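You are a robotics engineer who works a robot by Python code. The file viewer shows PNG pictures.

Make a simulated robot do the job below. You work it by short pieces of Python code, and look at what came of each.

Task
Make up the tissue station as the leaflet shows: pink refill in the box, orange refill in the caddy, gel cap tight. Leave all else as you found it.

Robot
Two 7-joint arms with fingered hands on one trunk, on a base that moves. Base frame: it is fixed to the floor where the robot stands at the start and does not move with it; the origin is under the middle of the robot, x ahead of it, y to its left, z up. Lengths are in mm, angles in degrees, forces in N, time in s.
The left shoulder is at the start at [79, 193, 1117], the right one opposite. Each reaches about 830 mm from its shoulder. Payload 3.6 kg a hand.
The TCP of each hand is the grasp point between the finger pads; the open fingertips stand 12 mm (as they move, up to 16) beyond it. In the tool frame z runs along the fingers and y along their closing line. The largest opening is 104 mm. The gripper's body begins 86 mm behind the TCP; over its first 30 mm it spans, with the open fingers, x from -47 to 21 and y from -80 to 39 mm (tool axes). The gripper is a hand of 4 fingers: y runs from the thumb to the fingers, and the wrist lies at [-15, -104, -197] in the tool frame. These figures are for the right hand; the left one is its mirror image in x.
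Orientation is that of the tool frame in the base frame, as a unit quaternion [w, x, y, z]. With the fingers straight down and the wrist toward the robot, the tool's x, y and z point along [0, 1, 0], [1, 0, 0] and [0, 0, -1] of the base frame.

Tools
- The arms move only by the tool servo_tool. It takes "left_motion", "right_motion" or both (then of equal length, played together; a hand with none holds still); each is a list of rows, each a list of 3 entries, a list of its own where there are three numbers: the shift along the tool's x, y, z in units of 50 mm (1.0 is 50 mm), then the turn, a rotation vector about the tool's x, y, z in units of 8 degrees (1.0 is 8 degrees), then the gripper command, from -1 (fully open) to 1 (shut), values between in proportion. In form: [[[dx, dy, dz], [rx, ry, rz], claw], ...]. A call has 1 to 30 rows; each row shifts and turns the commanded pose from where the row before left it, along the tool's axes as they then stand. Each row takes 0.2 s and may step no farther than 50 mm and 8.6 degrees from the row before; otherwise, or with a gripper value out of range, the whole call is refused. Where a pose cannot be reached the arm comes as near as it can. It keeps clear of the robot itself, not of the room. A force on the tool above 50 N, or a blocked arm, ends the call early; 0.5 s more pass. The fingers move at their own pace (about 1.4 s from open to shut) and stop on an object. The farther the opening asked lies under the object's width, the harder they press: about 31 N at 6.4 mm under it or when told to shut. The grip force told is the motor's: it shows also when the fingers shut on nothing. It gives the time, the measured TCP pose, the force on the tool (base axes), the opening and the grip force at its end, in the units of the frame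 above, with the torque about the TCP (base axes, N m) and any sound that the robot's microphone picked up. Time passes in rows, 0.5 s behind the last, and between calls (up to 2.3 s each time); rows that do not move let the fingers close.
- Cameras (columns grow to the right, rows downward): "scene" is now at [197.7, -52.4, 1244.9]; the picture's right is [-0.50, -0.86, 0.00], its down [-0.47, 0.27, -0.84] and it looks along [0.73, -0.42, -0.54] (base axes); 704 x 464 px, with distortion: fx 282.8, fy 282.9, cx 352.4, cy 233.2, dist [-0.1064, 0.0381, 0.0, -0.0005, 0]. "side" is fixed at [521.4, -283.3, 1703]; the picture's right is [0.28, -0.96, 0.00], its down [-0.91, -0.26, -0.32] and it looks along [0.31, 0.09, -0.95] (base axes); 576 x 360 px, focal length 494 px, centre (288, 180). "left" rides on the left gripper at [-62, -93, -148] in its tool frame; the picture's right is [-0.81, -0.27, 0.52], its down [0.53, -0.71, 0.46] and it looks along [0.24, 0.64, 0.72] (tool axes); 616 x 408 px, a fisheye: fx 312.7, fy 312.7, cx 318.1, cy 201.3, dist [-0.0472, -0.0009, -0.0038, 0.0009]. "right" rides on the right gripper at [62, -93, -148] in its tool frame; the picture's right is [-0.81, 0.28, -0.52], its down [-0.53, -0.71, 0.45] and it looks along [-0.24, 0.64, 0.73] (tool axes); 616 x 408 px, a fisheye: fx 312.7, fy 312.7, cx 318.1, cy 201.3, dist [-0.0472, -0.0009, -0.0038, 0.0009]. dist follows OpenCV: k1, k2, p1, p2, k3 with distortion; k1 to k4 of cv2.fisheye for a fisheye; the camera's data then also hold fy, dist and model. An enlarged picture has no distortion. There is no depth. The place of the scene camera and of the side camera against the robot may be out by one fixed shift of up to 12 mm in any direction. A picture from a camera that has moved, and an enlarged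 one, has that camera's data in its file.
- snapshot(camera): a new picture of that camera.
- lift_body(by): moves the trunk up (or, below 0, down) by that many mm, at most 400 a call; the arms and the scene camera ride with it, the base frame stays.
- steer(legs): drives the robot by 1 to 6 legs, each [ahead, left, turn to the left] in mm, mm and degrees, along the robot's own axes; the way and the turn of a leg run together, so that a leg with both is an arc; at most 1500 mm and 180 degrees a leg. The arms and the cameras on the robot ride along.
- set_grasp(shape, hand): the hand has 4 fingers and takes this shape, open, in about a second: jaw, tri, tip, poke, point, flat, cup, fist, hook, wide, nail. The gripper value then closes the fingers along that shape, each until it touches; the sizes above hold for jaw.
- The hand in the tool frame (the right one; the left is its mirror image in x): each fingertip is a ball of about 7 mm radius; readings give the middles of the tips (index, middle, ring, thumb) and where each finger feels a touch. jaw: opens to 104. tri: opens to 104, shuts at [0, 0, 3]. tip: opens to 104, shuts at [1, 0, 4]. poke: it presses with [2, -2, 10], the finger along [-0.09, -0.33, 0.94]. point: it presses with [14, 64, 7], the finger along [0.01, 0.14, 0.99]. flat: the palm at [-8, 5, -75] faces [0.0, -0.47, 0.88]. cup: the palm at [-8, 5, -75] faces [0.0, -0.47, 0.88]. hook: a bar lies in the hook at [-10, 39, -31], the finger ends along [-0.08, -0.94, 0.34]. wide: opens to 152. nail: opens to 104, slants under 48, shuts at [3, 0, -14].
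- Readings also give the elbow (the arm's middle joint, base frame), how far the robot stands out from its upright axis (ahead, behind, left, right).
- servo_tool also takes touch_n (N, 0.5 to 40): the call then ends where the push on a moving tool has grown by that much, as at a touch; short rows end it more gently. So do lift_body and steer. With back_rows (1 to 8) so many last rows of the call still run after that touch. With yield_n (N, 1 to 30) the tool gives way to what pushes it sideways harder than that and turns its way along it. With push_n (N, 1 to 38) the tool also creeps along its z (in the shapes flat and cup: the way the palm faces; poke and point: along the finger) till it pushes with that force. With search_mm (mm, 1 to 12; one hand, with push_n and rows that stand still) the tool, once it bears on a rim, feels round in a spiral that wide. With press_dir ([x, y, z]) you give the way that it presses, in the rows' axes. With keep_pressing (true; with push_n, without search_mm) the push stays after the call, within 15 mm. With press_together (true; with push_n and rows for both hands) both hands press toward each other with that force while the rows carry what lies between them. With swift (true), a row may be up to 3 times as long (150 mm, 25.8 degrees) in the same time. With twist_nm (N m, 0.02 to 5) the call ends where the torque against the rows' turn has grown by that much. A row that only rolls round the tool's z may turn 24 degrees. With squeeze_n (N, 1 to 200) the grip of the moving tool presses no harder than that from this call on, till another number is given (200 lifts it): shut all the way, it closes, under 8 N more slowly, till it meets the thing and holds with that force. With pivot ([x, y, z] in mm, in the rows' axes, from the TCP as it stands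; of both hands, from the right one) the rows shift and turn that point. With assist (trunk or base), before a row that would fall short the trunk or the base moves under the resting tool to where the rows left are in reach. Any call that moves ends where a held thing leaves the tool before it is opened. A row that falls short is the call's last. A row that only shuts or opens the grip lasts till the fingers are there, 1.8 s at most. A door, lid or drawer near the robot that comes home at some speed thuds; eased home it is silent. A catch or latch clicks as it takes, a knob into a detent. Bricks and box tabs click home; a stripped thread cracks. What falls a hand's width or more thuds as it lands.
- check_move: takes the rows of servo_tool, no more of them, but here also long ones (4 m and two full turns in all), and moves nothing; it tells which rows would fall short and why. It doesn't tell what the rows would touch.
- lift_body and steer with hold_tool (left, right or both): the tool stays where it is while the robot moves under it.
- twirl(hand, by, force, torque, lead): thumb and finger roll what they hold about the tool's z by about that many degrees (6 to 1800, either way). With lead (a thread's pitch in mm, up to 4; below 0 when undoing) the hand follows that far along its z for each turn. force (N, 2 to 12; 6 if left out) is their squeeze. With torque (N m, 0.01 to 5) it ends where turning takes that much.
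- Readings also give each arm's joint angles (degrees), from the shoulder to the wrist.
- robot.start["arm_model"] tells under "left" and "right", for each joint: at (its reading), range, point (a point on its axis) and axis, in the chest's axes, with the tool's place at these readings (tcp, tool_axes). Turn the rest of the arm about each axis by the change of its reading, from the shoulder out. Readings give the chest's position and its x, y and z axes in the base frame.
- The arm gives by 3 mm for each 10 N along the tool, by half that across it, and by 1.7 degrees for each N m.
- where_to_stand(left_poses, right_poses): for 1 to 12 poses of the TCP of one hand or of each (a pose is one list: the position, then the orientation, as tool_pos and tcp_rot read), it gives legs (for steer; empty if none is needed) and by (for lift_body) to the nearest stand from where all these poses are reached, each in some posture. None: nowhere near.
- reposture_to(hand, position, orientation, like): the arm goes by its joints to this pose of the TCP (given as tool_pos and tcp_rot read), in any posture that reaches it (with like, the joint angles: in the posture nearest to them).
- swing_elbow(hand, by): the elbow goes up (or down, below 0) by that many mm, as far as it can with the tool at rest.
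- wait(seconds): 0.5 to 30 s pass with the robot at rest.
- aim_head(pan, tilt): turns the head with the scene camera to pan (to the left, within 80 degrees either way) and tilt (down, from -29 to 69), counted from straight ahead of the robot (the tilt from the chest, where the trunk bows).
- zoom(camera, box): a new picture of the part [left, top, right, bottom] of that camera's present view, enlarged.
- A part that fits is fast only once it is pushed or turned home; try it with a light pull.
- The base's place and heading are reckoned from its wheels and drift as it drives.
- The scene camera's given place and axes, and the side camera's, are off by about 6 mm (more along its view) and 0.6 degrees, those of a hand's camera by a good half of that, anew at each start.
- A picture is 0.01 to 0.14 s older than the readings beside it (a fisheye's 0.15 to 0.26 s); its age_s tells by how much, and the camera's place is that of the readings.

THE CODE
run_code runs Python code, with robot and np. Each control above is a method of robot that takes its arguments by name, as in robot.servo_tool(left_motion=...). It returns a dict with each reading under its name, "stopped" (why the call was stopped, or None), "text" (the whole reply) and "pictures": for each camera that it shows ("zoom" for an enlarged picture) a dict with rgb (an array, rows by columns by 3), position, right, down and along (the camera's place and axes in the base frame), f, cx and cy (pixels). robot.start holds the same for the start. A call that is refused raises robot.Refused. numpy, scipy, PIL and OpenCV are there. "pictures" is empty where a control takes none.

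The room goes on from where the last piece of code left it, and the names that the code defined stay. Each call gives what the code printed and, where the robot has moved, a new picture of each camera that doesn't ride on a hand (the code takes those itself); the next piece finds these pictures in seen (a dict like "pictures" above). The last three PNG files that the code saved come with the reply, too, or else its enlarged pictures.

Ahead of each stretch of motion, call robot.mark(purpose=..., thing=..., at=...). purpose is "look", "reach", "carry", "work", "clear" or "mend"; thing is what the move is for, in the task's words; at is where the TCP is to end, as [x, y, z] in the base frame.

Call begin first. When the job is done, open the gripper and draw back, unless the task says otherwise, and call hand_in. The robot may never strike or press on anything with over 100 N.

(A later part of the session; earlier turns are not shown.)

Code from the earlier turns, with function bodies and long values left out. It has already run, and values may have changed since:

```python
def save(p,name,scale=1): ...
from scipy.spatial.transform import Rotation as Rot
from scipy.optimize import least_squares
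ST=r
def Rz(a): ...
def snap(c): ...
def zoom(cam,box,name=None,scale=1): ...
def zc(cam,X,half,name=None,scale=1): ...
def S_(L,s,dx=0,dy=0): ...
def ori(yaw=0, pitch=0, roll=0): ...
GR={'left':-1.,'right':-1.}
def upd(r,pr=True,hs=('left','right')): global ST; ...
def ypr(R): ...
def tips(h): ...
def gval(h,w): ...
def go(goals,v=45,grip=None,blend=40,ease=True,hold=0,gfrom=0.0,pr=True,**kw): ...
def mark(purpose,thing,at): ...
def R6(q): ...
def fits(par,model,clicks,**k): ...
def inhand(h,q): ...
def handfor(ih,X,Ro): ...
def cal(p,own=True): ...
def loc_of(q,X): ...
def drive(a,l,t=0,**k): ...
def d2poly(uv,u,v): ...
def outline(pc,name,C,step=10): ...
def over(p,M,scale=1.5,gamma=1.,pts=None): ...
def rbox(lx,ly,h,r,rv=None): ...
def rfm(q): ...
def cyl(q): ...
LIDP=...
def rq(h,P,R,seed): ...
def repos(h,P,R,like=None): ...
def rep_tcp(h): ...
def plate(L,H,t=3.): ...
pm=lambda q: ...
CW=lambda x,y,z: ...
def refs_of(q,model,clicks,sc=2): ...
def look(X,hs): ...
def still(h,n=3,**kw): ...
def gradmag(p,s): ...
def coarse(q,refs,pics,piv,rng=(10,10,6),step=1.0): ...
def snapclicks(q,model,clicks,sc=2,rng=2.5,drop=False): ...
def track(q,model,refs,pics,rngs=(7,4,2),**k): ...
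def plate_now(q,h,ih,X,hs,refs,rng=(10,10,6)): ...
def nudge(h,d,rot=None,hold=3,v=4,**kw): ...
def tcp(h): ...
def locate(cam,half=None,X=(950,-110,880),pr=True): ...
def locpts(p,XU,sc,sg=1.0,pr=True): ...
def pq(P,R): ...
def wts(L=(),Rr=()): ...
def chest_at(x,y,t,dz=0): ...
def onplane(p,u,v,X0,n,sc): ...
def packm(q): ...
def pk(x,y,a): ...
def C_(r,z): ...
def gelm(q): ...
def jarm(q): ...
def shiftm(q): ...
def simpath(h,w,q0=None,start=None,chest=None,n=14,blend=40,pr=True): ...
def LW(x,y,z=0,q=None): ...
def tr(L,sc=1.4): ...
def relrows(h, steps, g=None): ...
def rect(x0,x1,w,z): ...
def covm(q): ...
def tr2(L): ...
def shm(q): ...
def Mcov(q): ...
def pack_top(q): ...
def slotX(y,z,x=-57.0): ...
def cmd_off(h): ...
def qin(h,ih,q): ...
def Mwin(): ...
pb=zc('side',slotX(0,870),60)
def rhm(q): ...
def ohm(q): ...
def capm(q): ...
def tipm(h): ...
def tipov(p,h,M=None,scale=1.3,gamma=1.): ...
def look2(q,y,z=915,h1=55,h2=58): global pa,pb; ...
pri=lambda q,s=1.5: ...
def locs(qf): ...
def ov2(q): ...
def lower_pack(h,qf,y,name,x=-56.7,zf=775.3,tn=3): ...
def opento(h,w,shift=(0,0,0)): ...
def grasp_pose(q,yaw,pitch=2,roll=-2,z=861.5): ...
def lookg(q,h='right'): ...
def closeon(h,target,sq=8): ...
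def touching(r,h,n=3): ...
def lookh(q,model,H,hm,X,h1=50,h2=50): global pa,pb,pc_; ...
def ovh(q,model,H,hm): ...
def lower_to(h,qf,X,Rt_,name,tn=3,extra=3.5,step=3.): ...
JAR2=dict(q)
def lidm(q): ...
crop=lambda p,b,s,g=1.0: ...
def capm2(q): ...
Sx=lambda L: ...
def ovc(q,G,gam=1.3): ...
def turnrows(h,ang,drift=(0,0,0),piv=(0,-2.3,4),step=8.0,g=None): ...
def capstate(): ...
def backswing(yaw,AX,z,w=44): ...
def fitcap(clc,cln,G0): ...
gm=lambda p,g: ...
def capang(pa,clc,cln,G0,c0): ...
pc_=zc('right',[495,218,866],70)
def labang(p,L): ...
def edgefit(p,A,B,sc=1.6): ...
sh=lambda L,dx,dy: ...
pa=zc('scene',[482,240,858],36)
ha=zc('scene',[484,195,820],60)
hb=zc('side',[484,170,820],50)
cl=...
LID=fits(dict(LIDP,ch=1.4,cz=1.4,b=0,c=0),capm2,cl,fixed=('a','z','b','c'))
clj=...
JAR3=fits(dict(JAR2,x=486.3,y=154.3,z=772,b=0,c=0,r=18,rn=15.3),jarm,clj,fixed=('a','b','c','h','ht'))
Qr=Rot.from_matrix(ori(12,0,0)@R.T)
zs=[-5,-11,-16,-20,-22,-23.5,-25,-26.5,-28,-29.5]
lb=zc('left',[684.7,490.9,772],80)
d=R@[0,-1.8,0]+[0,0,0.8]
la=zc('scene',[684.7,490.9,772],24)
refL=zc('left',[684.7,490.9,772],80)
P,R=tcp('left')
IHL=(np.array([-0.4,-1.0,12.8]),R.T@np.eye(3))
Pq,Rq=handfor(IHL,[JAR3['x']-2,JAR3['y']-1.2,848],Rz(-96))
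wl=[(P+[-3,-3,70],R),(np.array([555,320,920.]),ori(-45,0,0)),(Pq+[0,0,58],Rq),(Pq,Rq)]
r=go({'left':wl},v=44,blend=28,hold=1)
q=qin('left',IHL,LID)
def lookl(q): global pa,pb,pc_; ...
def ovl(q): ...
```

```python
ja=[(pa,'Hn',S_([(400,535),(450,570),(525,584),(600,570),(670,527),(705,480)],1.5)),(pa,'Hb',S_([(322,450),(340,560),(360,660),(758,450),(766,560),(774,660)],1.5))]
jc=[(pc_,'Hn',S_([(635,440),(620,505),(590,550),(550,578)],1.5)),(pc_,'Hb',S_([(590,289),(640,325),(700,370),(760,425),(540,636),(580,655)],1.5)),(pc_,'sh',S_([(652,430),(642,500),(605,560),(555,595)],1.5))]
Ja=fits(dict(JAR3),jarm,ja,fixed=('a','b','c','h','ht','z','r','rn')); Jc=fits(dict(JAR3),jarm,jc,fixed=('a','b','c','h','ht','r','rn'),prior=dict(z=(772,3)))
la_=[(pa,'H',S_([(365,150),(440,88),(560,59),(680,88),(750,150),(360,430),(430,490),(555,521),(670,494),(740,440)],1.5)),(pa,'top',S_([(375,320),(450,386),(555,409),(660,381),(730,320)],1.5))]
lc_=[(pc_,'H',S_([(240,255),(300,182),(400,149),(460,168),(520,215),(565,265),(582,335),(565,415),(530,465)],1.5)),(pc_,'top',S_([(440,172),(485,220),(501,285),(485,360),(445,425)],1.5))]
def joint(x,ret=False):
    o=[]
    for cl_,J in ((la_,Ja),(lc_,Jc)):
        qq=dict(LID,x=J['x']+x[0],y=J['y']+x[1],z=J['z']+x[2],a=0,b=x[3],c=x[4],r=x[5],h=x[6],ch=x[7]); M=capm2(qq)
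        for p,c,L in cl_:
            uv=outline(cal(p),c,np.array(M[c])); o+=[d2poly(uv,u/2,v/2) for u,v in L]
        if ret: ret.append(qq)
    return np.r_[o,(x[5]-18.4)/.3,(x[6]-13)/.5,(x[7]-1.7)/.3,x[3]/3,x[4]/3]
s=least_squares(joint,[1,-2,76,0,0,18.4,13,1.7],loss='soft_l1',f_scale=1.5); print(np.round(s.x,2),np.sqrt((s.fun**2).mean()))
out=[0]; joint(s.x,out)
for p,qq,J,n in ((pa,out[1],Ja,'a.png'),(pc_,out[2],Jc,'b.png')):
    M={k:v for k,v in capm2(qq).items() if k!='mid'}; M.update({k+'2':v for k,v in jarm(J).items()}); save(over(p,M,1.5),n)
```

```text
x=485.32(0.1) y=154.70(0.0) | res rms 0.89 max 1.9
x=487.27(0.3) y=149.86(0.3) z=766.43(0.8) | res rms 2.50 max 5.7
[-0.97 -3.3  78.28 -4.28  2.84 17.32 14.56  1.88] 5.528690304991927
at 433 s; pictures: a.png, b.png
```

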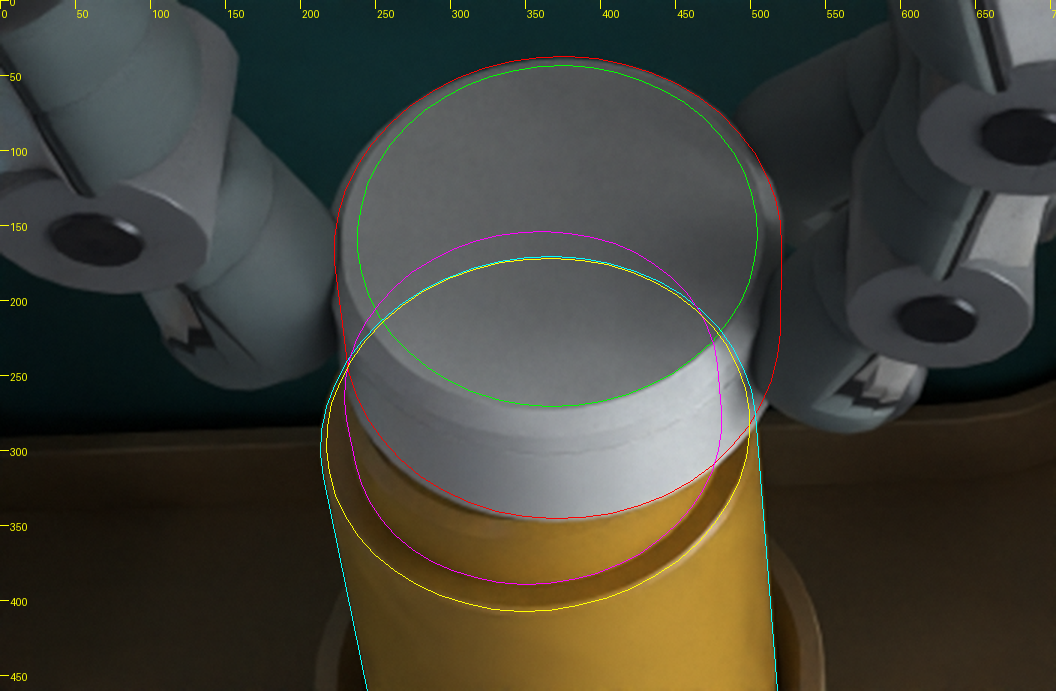

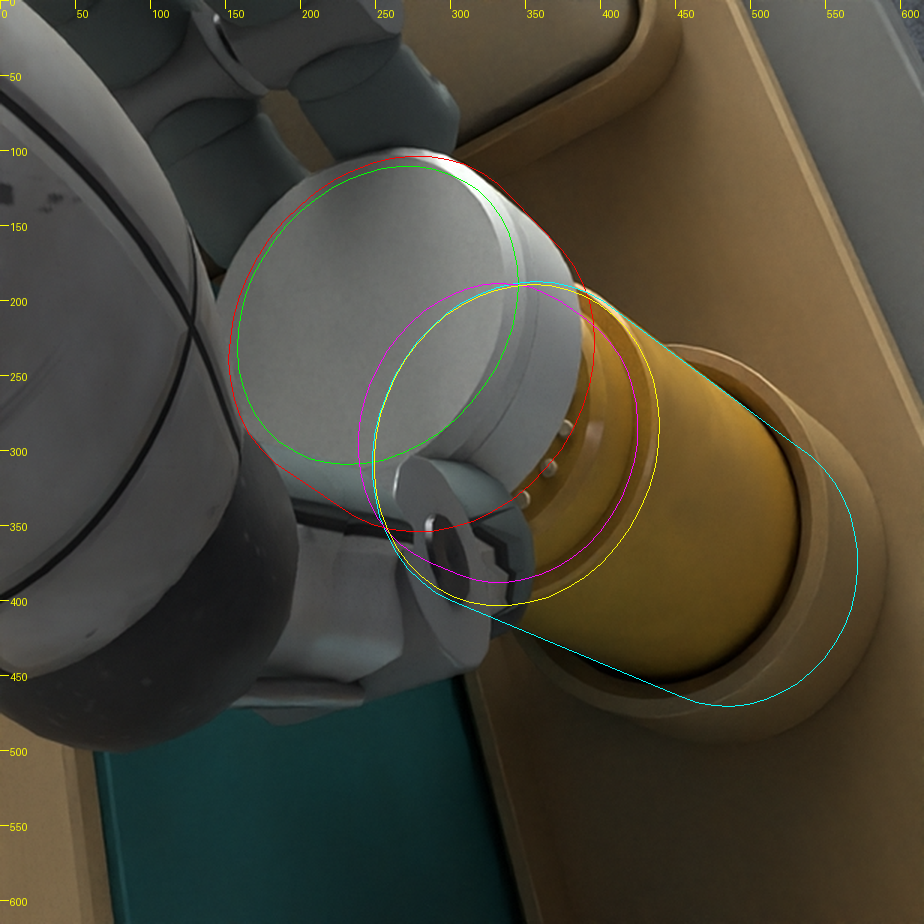

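```python
L0=dict(LID,a=0,b=0,c=0,x=486,y=152,z=847.5)
La=fits(L0,capm2,la_,fixed=('a','z','cz'),prior=dict(b=(0,2),c=(0,2),h=(13,.5),ch=(1.7,.2)))
La0=fits(L0,capm2,la_,fixed=('a','z','cz','b','c'))
lr=[(refL,'H',S_([(400,375),(460,305),(540,283),(610,313),(660,365),(691,440),(680,520),(645,580)],1.5)),(refL,'top',S_([(560,300),(605,350),(622,420),(605,495),(565,552)],1.5))]
Lr=fits(dict(L0,x=686,y=489,z=759.5),capm2,lr,fixed=('a','z','cz'),prior=dict(b=(0,2),c=(0,2),h=(13,.5),ch=(1.7,.2)))
Lc=fits(dict(Lr,x=486,y=149,z=845.3),capm2,lc_,fixed=('a','z','cz','h','ch'))
for f,R_ in ((Lr,ori(12.11,0,0)),(Lc,tcp('left')[1]),(La,tcp('left')[1])): print('axis in tool',np.degrees(R_.T@R6(f)@[0,0,1.])[:2])
Jc2=fits(dict(JAR3,z=770),jarm,jc,fixed=('a','b','c','z','r','rn','ht'))
print(Ja['x'],Ja['y'])
for p,qq,J,n in ((pa,La,Ja,'a.png'),(pc_,Lc,Jc2,'b.png')):
    M={k:v for k,v in capm2(qq).items() if k!='mid'}; M.update({k+'2':v for k,v in jarm(J).items()}); save(over(p,M,1.5),n)
```

```text
x=486.14(0.1) y=151.99(0.1) r=18.05(0.1) h=13.57(0.3) ch=2.10(0.2) b=-1.90(0.5) c=3.11(0.4) | res rms 0.90 max 1.9
x=486.26(0.2) y=151.55(0.1) r=18.43(0.2) h=12.86(0.6) ch=2.02(0.4) | res rms 2.43 max 6.3
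x=683.76(0.2) y=487.02(0.3) r=18.63(0.3) h=12.74(0.3) ch=1.44(0.2) b=-0.63(1.0) c=-4.04(0.7) | res rms 1.04 max 2.5
x=488.18(0.2) y=145.36(0.3) r=18.68(0.2) b=1.46(0.6) c=2.11(1.0) | res rms 1.79 max 3.1
axis in tool [4.08 0.24]
axis in tool [1.14 2.01]
axis in tool [-2.29  2.67]
x=487.37(0.3) y=149.74(0.3) h=58.56(0.8) | res rms 2.57 max 5.7
485.31607115047836 154.70413381719302
at 433 s; pictures: a.png, b.png
```

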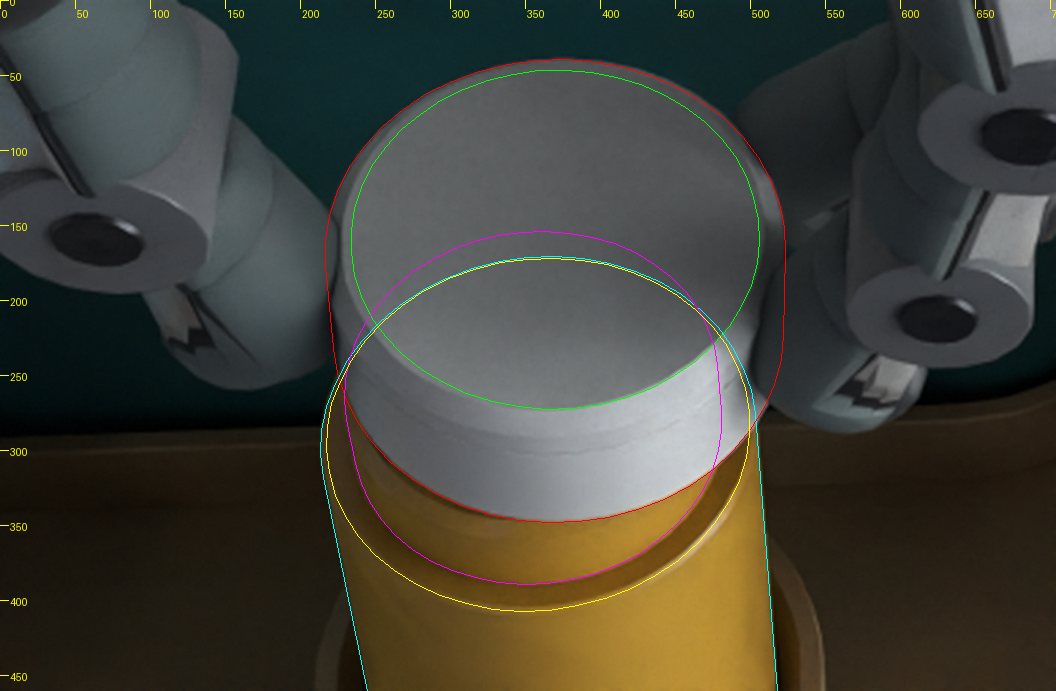

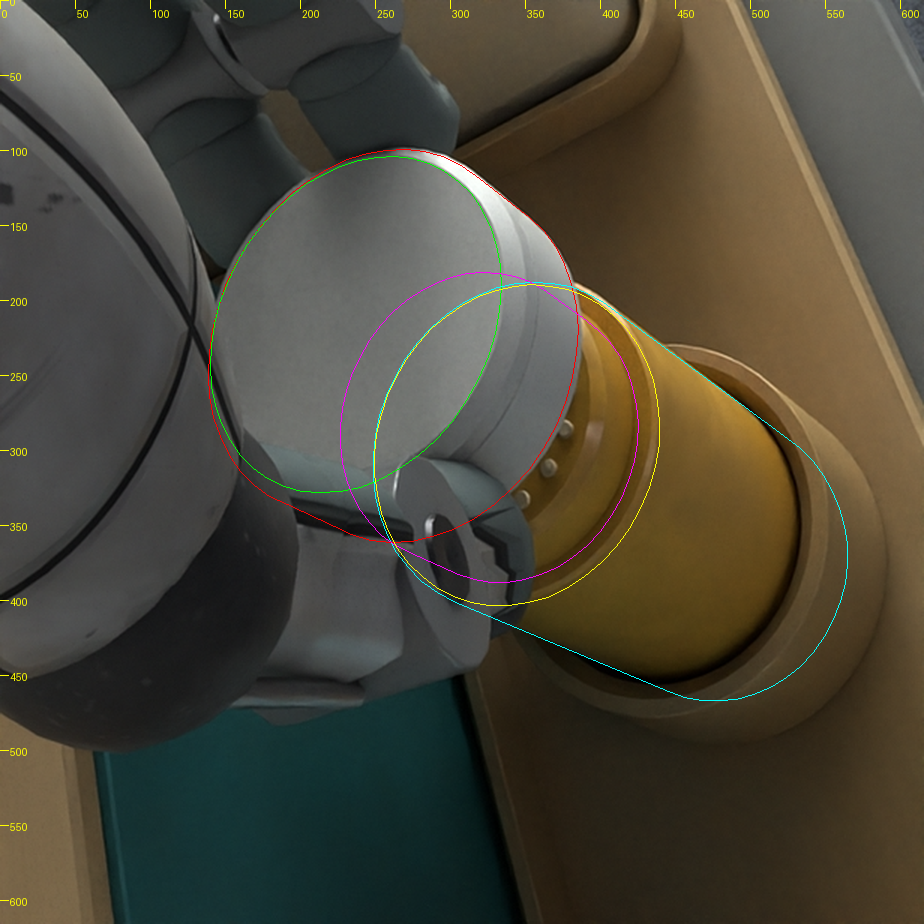

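```python
qf=dict(La,x=485.3,y=152.0,z=849.0,b=-2.1,c=2.7); JAR4=dict(Ja)
IHL=inhand('left',qf); P,R=tcp('left')
Pt,Rt=handfor(IHL,[Ja['x'],Ja['y'],qf['z']],np.eye(3)); d=Pt-P; Qr=Rot.from_matrix(Rt@R.T); print(d,Qr.as_rotvec(degrees=True))
mark('carry','toothpick lid',P+d+[0,0,-13])
steps=[(d*0.6+[0,0,-0.5],(Qr**0.6).as_matrix())]+[(d+[0,0,z],Qr.as_matrix()) for z in [-1.5]+list(np.arange(-3,-17,-1.5))]
r=robot.servo_tool(left_motion=relrows('left',steps),touch_n=3); upd(r,True,['left'])
q=qin('left',IHL,qf); print({k:round(float(q[k]),2) for k in 'xyzabc'}); JAR3=JAR4
lookl(q)
```

```text
[0.43 3.24 0.07] [-2.7   2.1  -0.05]
  > left joints allow a turn about the tool's z of: [170.0, -160.0]
left P [485.02 155.71 845.4 ] ypr [-83.72, 2.17, -2.3] F [-0.5, 0.4, 2.3] M [0.03, -0.01, -0.02] w 28.3 g 8.3 q [91, 44, -69, 112, 87, -62, -24] el [341, 507, 1012]
    left_touch [[-7.2, 15.7, 4.4], [7.2, 15.6, 3.3], None, [1.1, -17.8, 3.2]]
{'x': 485.21, 'y': 156.59, 'z': 834.04, 'a': 0.64, 'b': -0.15, 'c': 0.09}
at 435 s; pictures: scene, side, a.png, b.png, c.png
```

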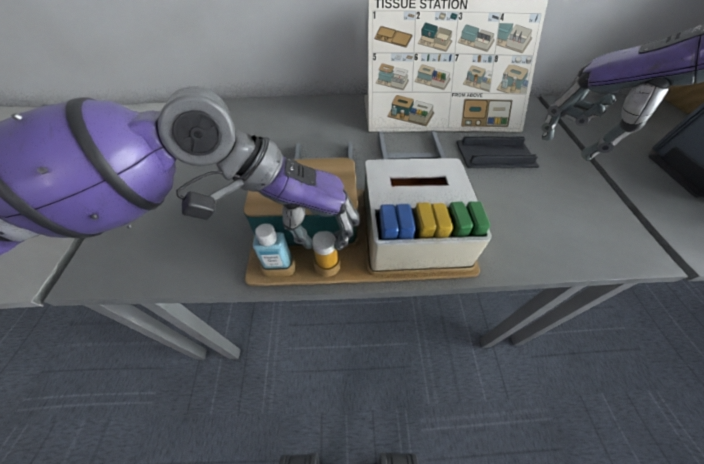

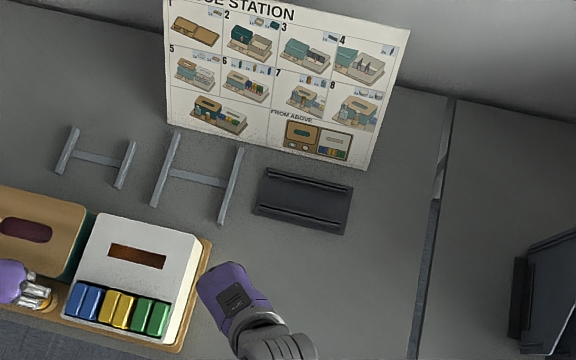

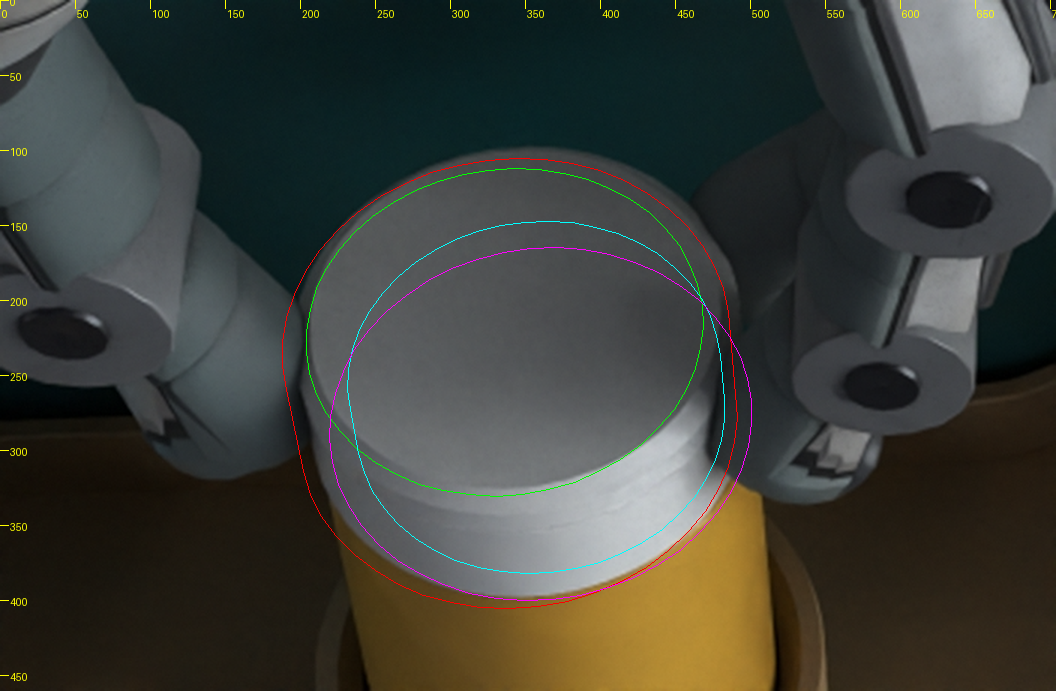

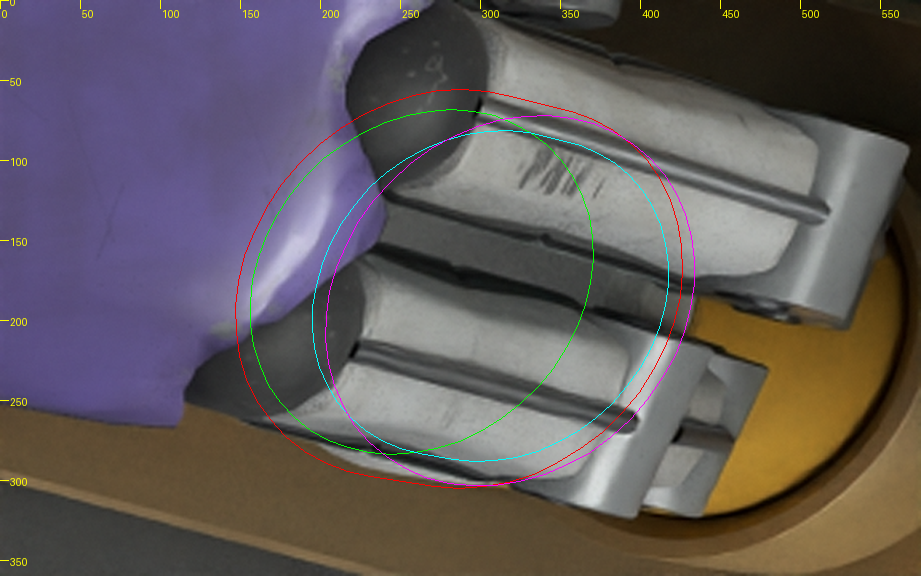

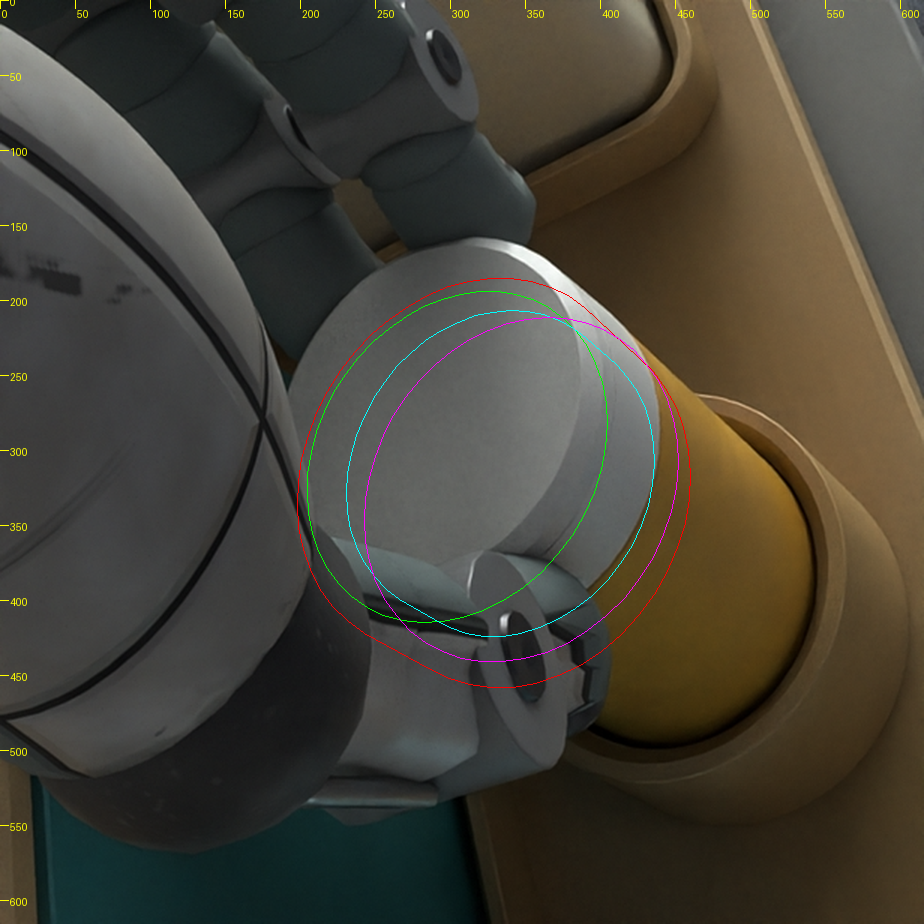

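```python
P,R=tcp('left'); mark('work','toothpick lid',P)
z1=[[0,0,0],[0,0,0],1.]
r=robot.servo_tool(left_motion=relrows('left',[((0,-0.8,0),None)])+[z1]*9,push_n=16,press_dir=(R.T@[0,0,-1.]).tolist(),squeeze_n=15); upd(r,True,['left'])
q=qin('left',IHL,qf); print({k:round(float(q[k]),2) for k in 'xyzabc'}); lookl(q)
```

```text
> left joints allow a turn about the tool's z of: [160.0, -160.0]
  > heard: snap
left P [485.02 153.51 842.7 ] ypr [-83.83, 2.41, -2.08] F [-1.7, 1.9, 14.7] M [-0.01, 0.01, -0.01] w 27.9 g 15.4 q [91, 44, -69, 111, 87, -61, -24] el [339, 507, 1008]
    left_mean force [-1.26, 1.23, 14.08]
    left_touch [[-7.4, 14.9, 2.6], [7.4, 15.4, 3.1], None, [0.0, -18.1, 3.6]]
{'x': 485.26, 'y': 154.34, 'z': 831.33, 'a': 0.53, 'b': -0.39, 'c': -0.13}
at 438 s; pictures: scene, side, a.png, b.png, c.png
```

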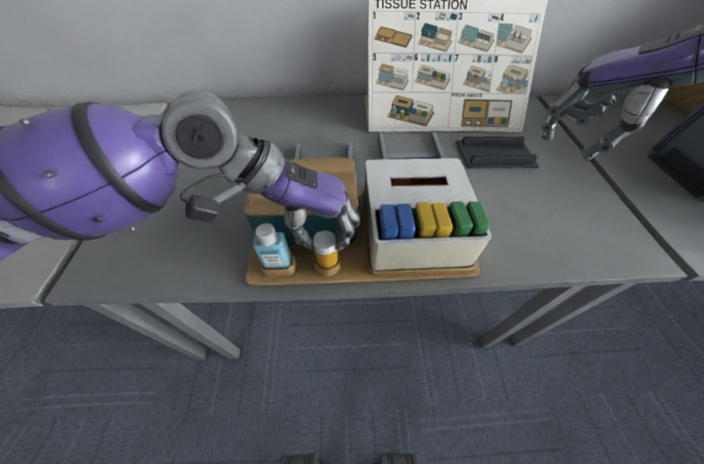

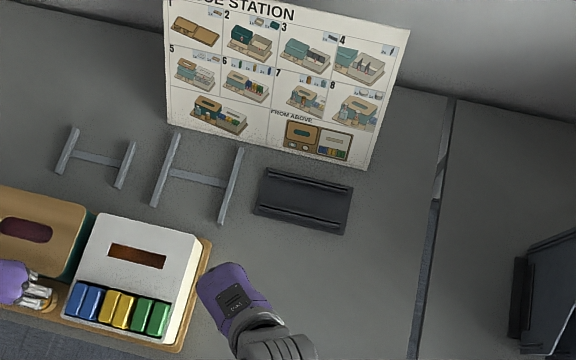

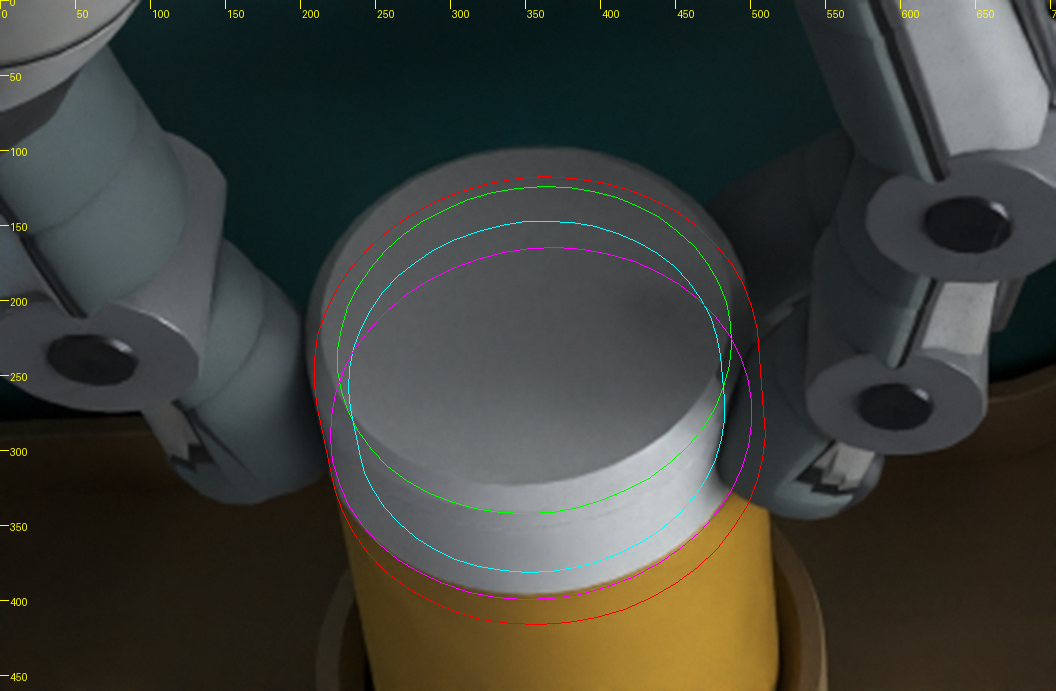

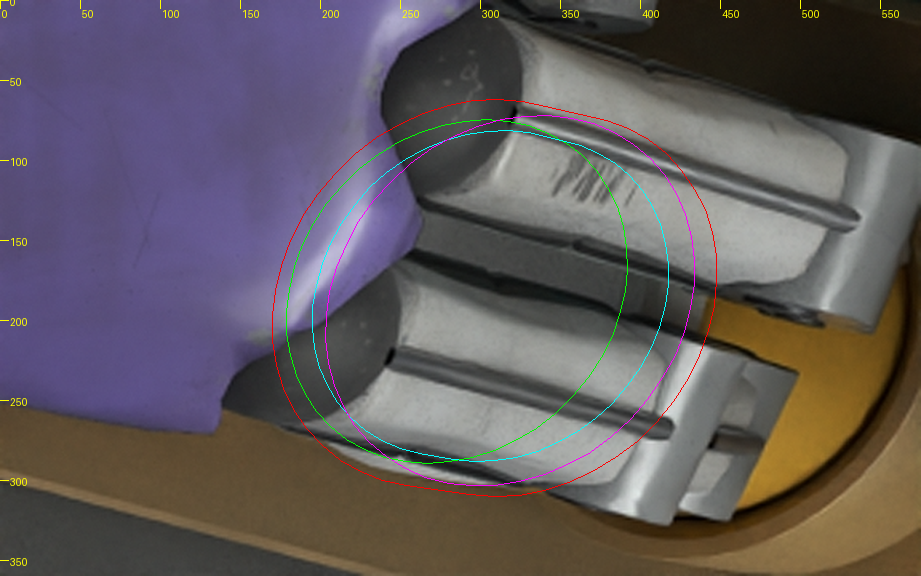

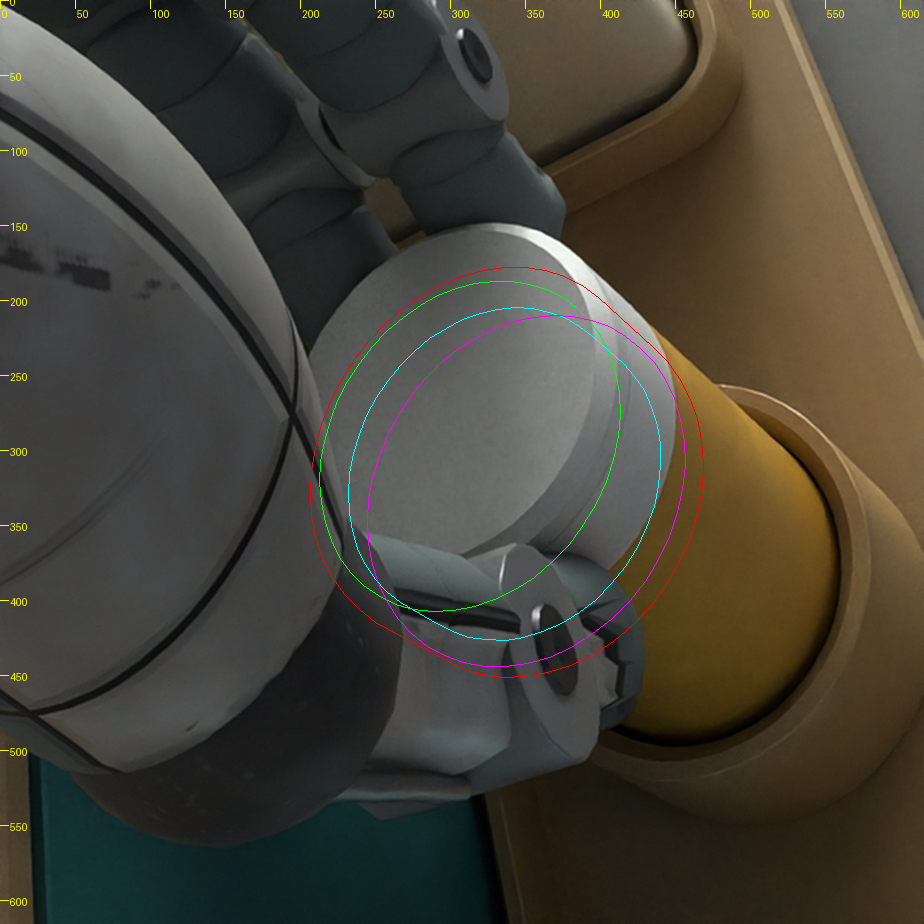

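```python
P,R=tcp('left'); PLr=np.array([520,430,985.]); mark('clear','toothpick lid',PLr)
g=gval('left',48); GR['left']=g
r=robot.servo_tool(left_motion=relrows('left',[((0,0,2.5),None),((0,0,5),None),((0,0,5),None)],g)); upd(r,True,['left'])
if r['left_width']<40: r=opento('left',48)
P,R=tcp('left')
wl=[(P+[0,0,85],R),(PLr,ori(-40,8,0))]
r=go({'left':wl},v=42,blend=25,grip={'left':-1.},gfrom=0.4)
s0=robot.start['pictures']['side']['rgb']; s1=snap('side')['rgb']
save(np.vstack([s0,s1]),'a.png',1.7)
ov=zc('scene',[545,85,810],135); save(ov,'b.png',1.6)
ha=zc('scene',[484,195,825],60); save(ha,'c.png',1.5)
```

```text
> left joints allow a turn about the tool's z of: [160.0, -160.0]
left P [483.92 156.21 838.9 ] ypr [-83.83, 2.16, -2.41] F [0.4, -0.1, 0.1] M [0.02, -0.03, -0.01] w 43.4 g 0.0 q [91, 44, -69, 111, 87, -61, -24] el [338, 504, 1008]
  > left joints allow a turn about the tool's z of: [160.0, -170.0]
left P [521.26 430.67 982.9 ] ypr [-40.09, 8.12, -0.5] F [-0.1, 0.6, -0.6] M [0.03, -0.01, 0.03] w 96.1 g 0.0 q [90, 88, -49, 114, 105, -56, -17] el [165, 622, 1116]
at 444 s; pictures: scene, side, a.png, b.png, c.png
```

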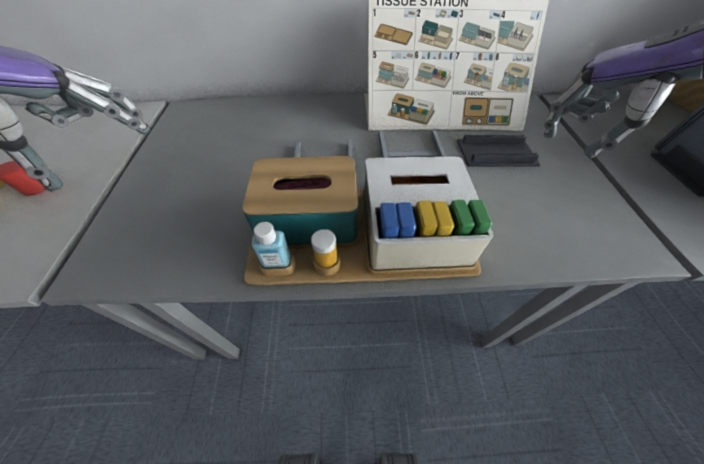

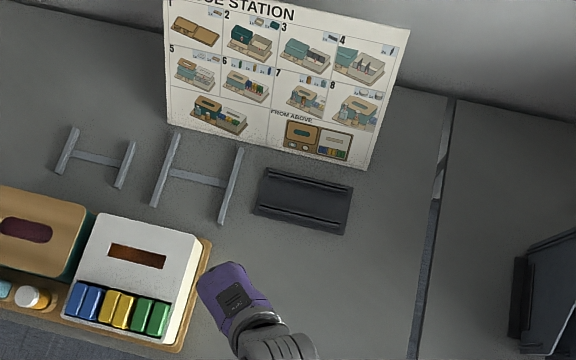

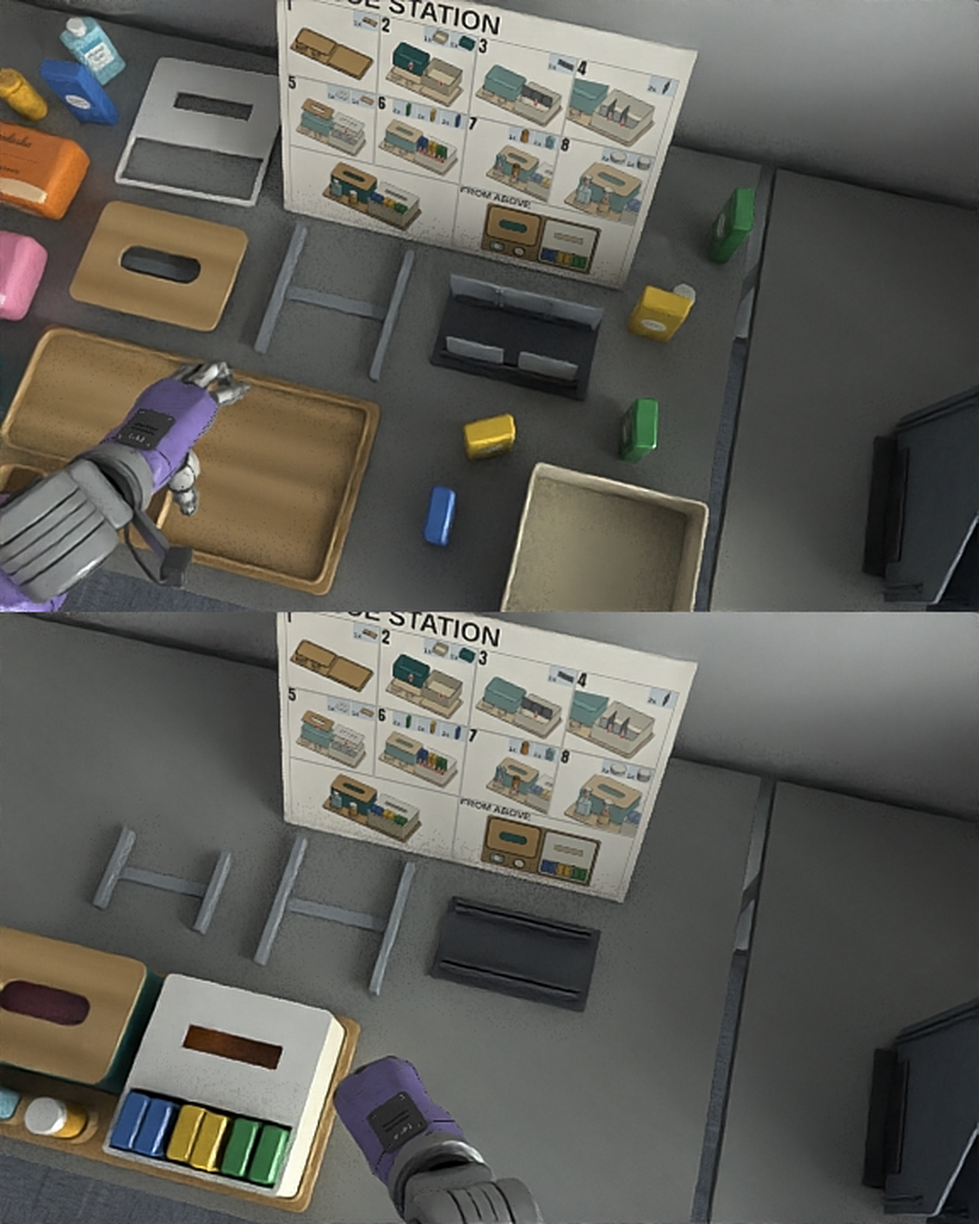

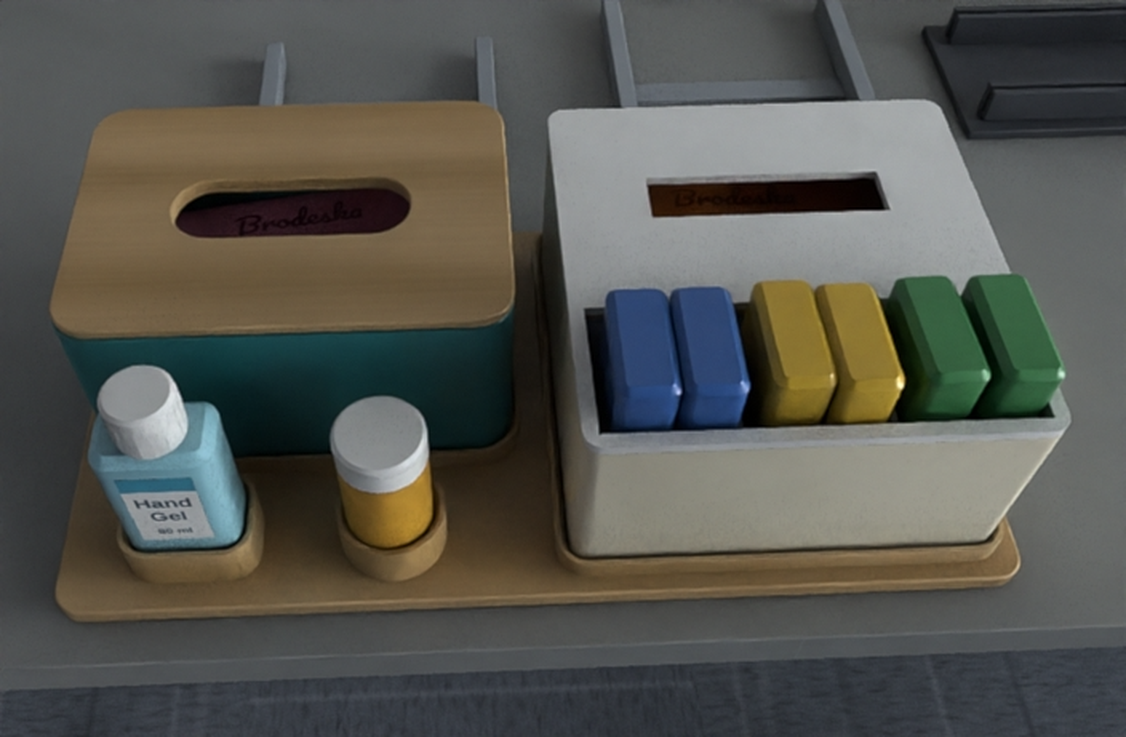

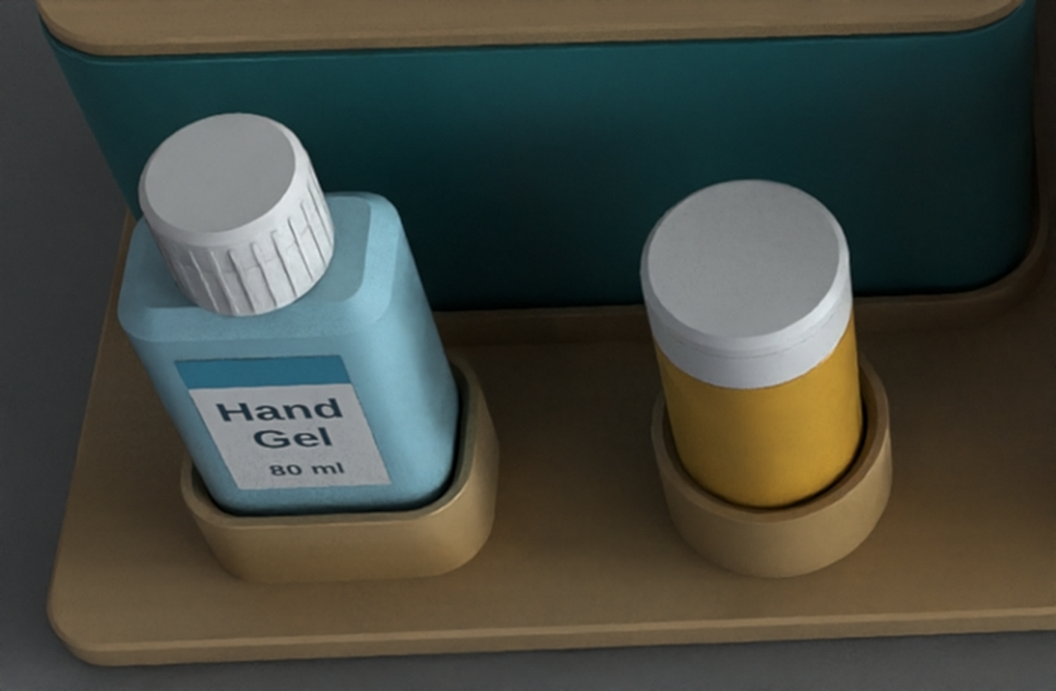

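```python
z1_=zoom('scene',[380,88,515,132]); z2_=zc('scene',[530,195,850],62); z3_=zc('side',[590,130,850],85)
save(z1_,'a.png',1.6); save((255*(z2_['rgb']/255.)**0.75).astype(np.uint8),'b.png',1.6); save((255*(z3_['rgb']/255.)**0.75).astype(np.uint8),'c.png',2)
```

```text
at 447 s; pictures: a.png, b.png, c.png
```

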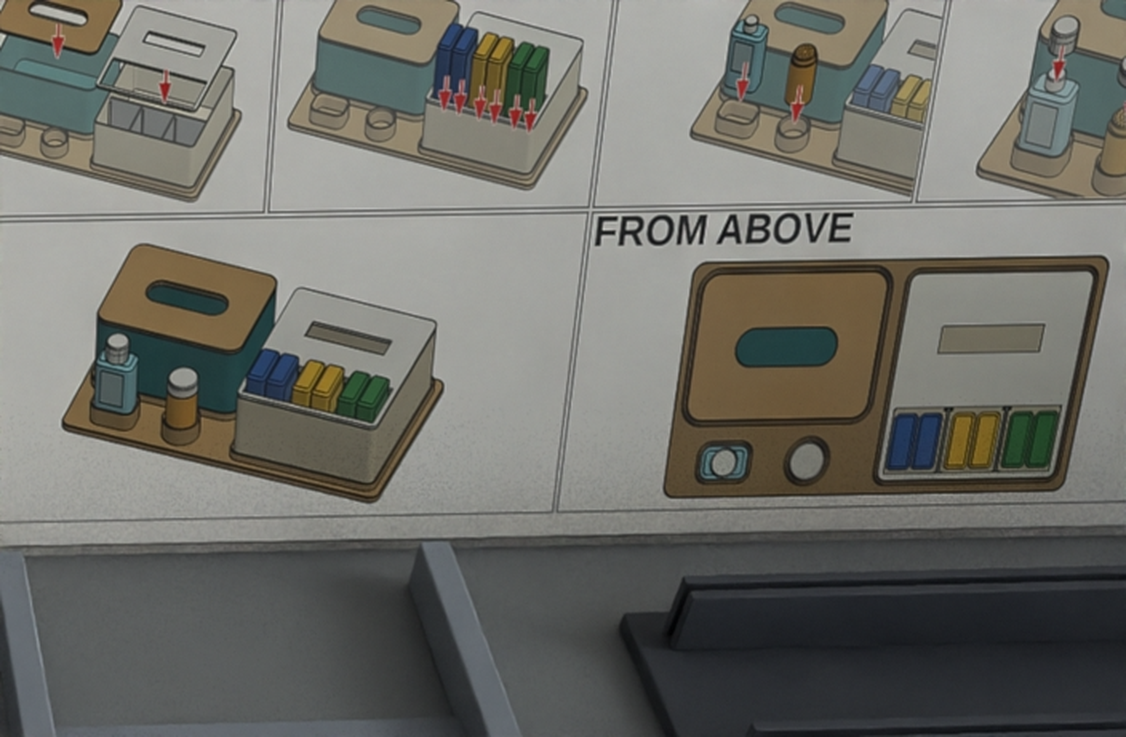

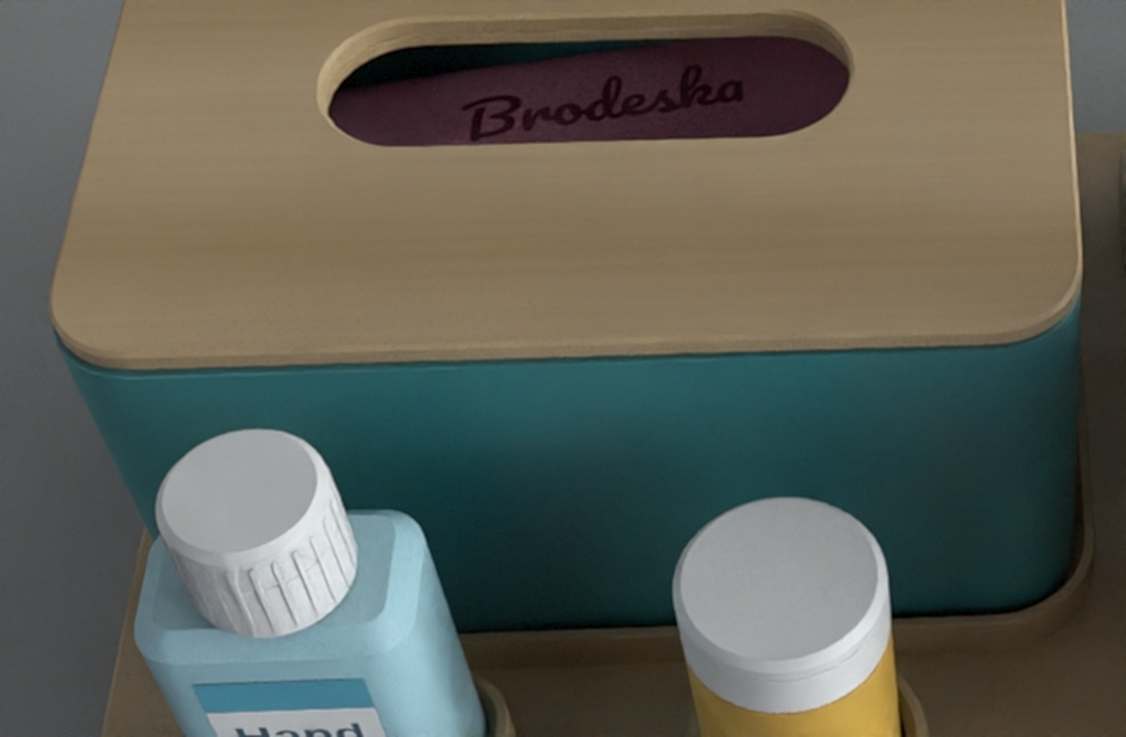

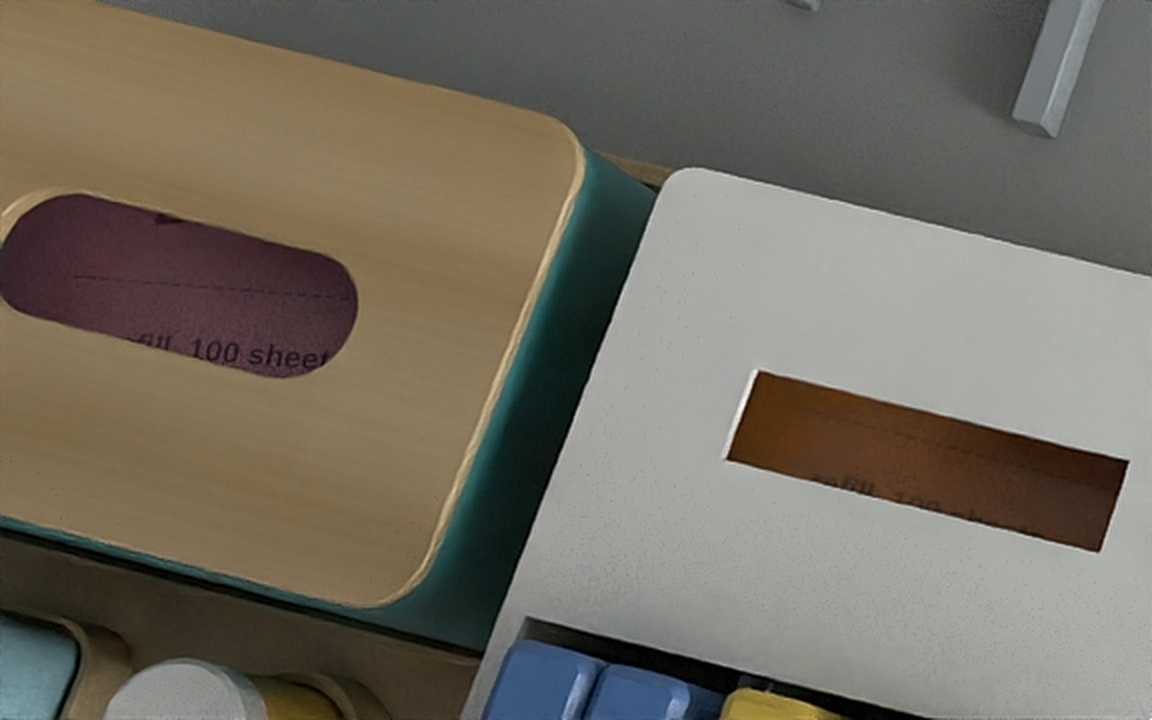

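```python
PRr=np.array([520,-250,995.]); mark('clear','tissue station',PRr)
r=go({'right':[(PRr,ori(40,8,0))]},v=30,grip={'right':-1.},hold=1)
```

```text
> right joints allow a turn about the tool's z of: [190.0, -150.0]
right P [ 520.32 -250.43  994.1 ] ypr [40.12, 7.96, 0.28] F [-0.3, -0.4, 0.0] M [0.02, 0.03, -0.04] w 104.0 g 0.0 q [101, 91, -60, 104, 115, -60, -31] el [150, -388, 1124]
at 448 s; pictures: scene, side
```

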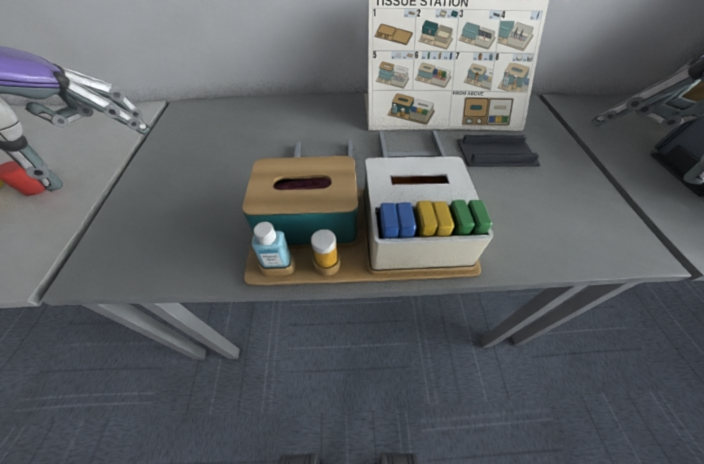

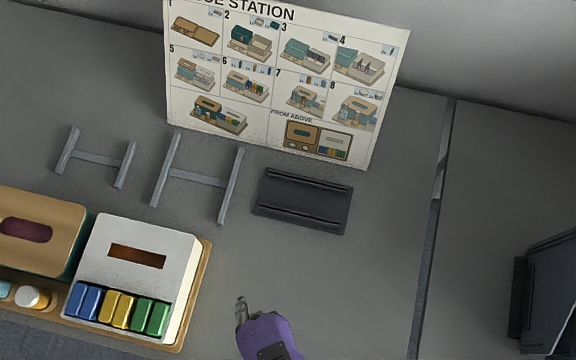

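Request:
hand_in()

```text
Handed in.
```

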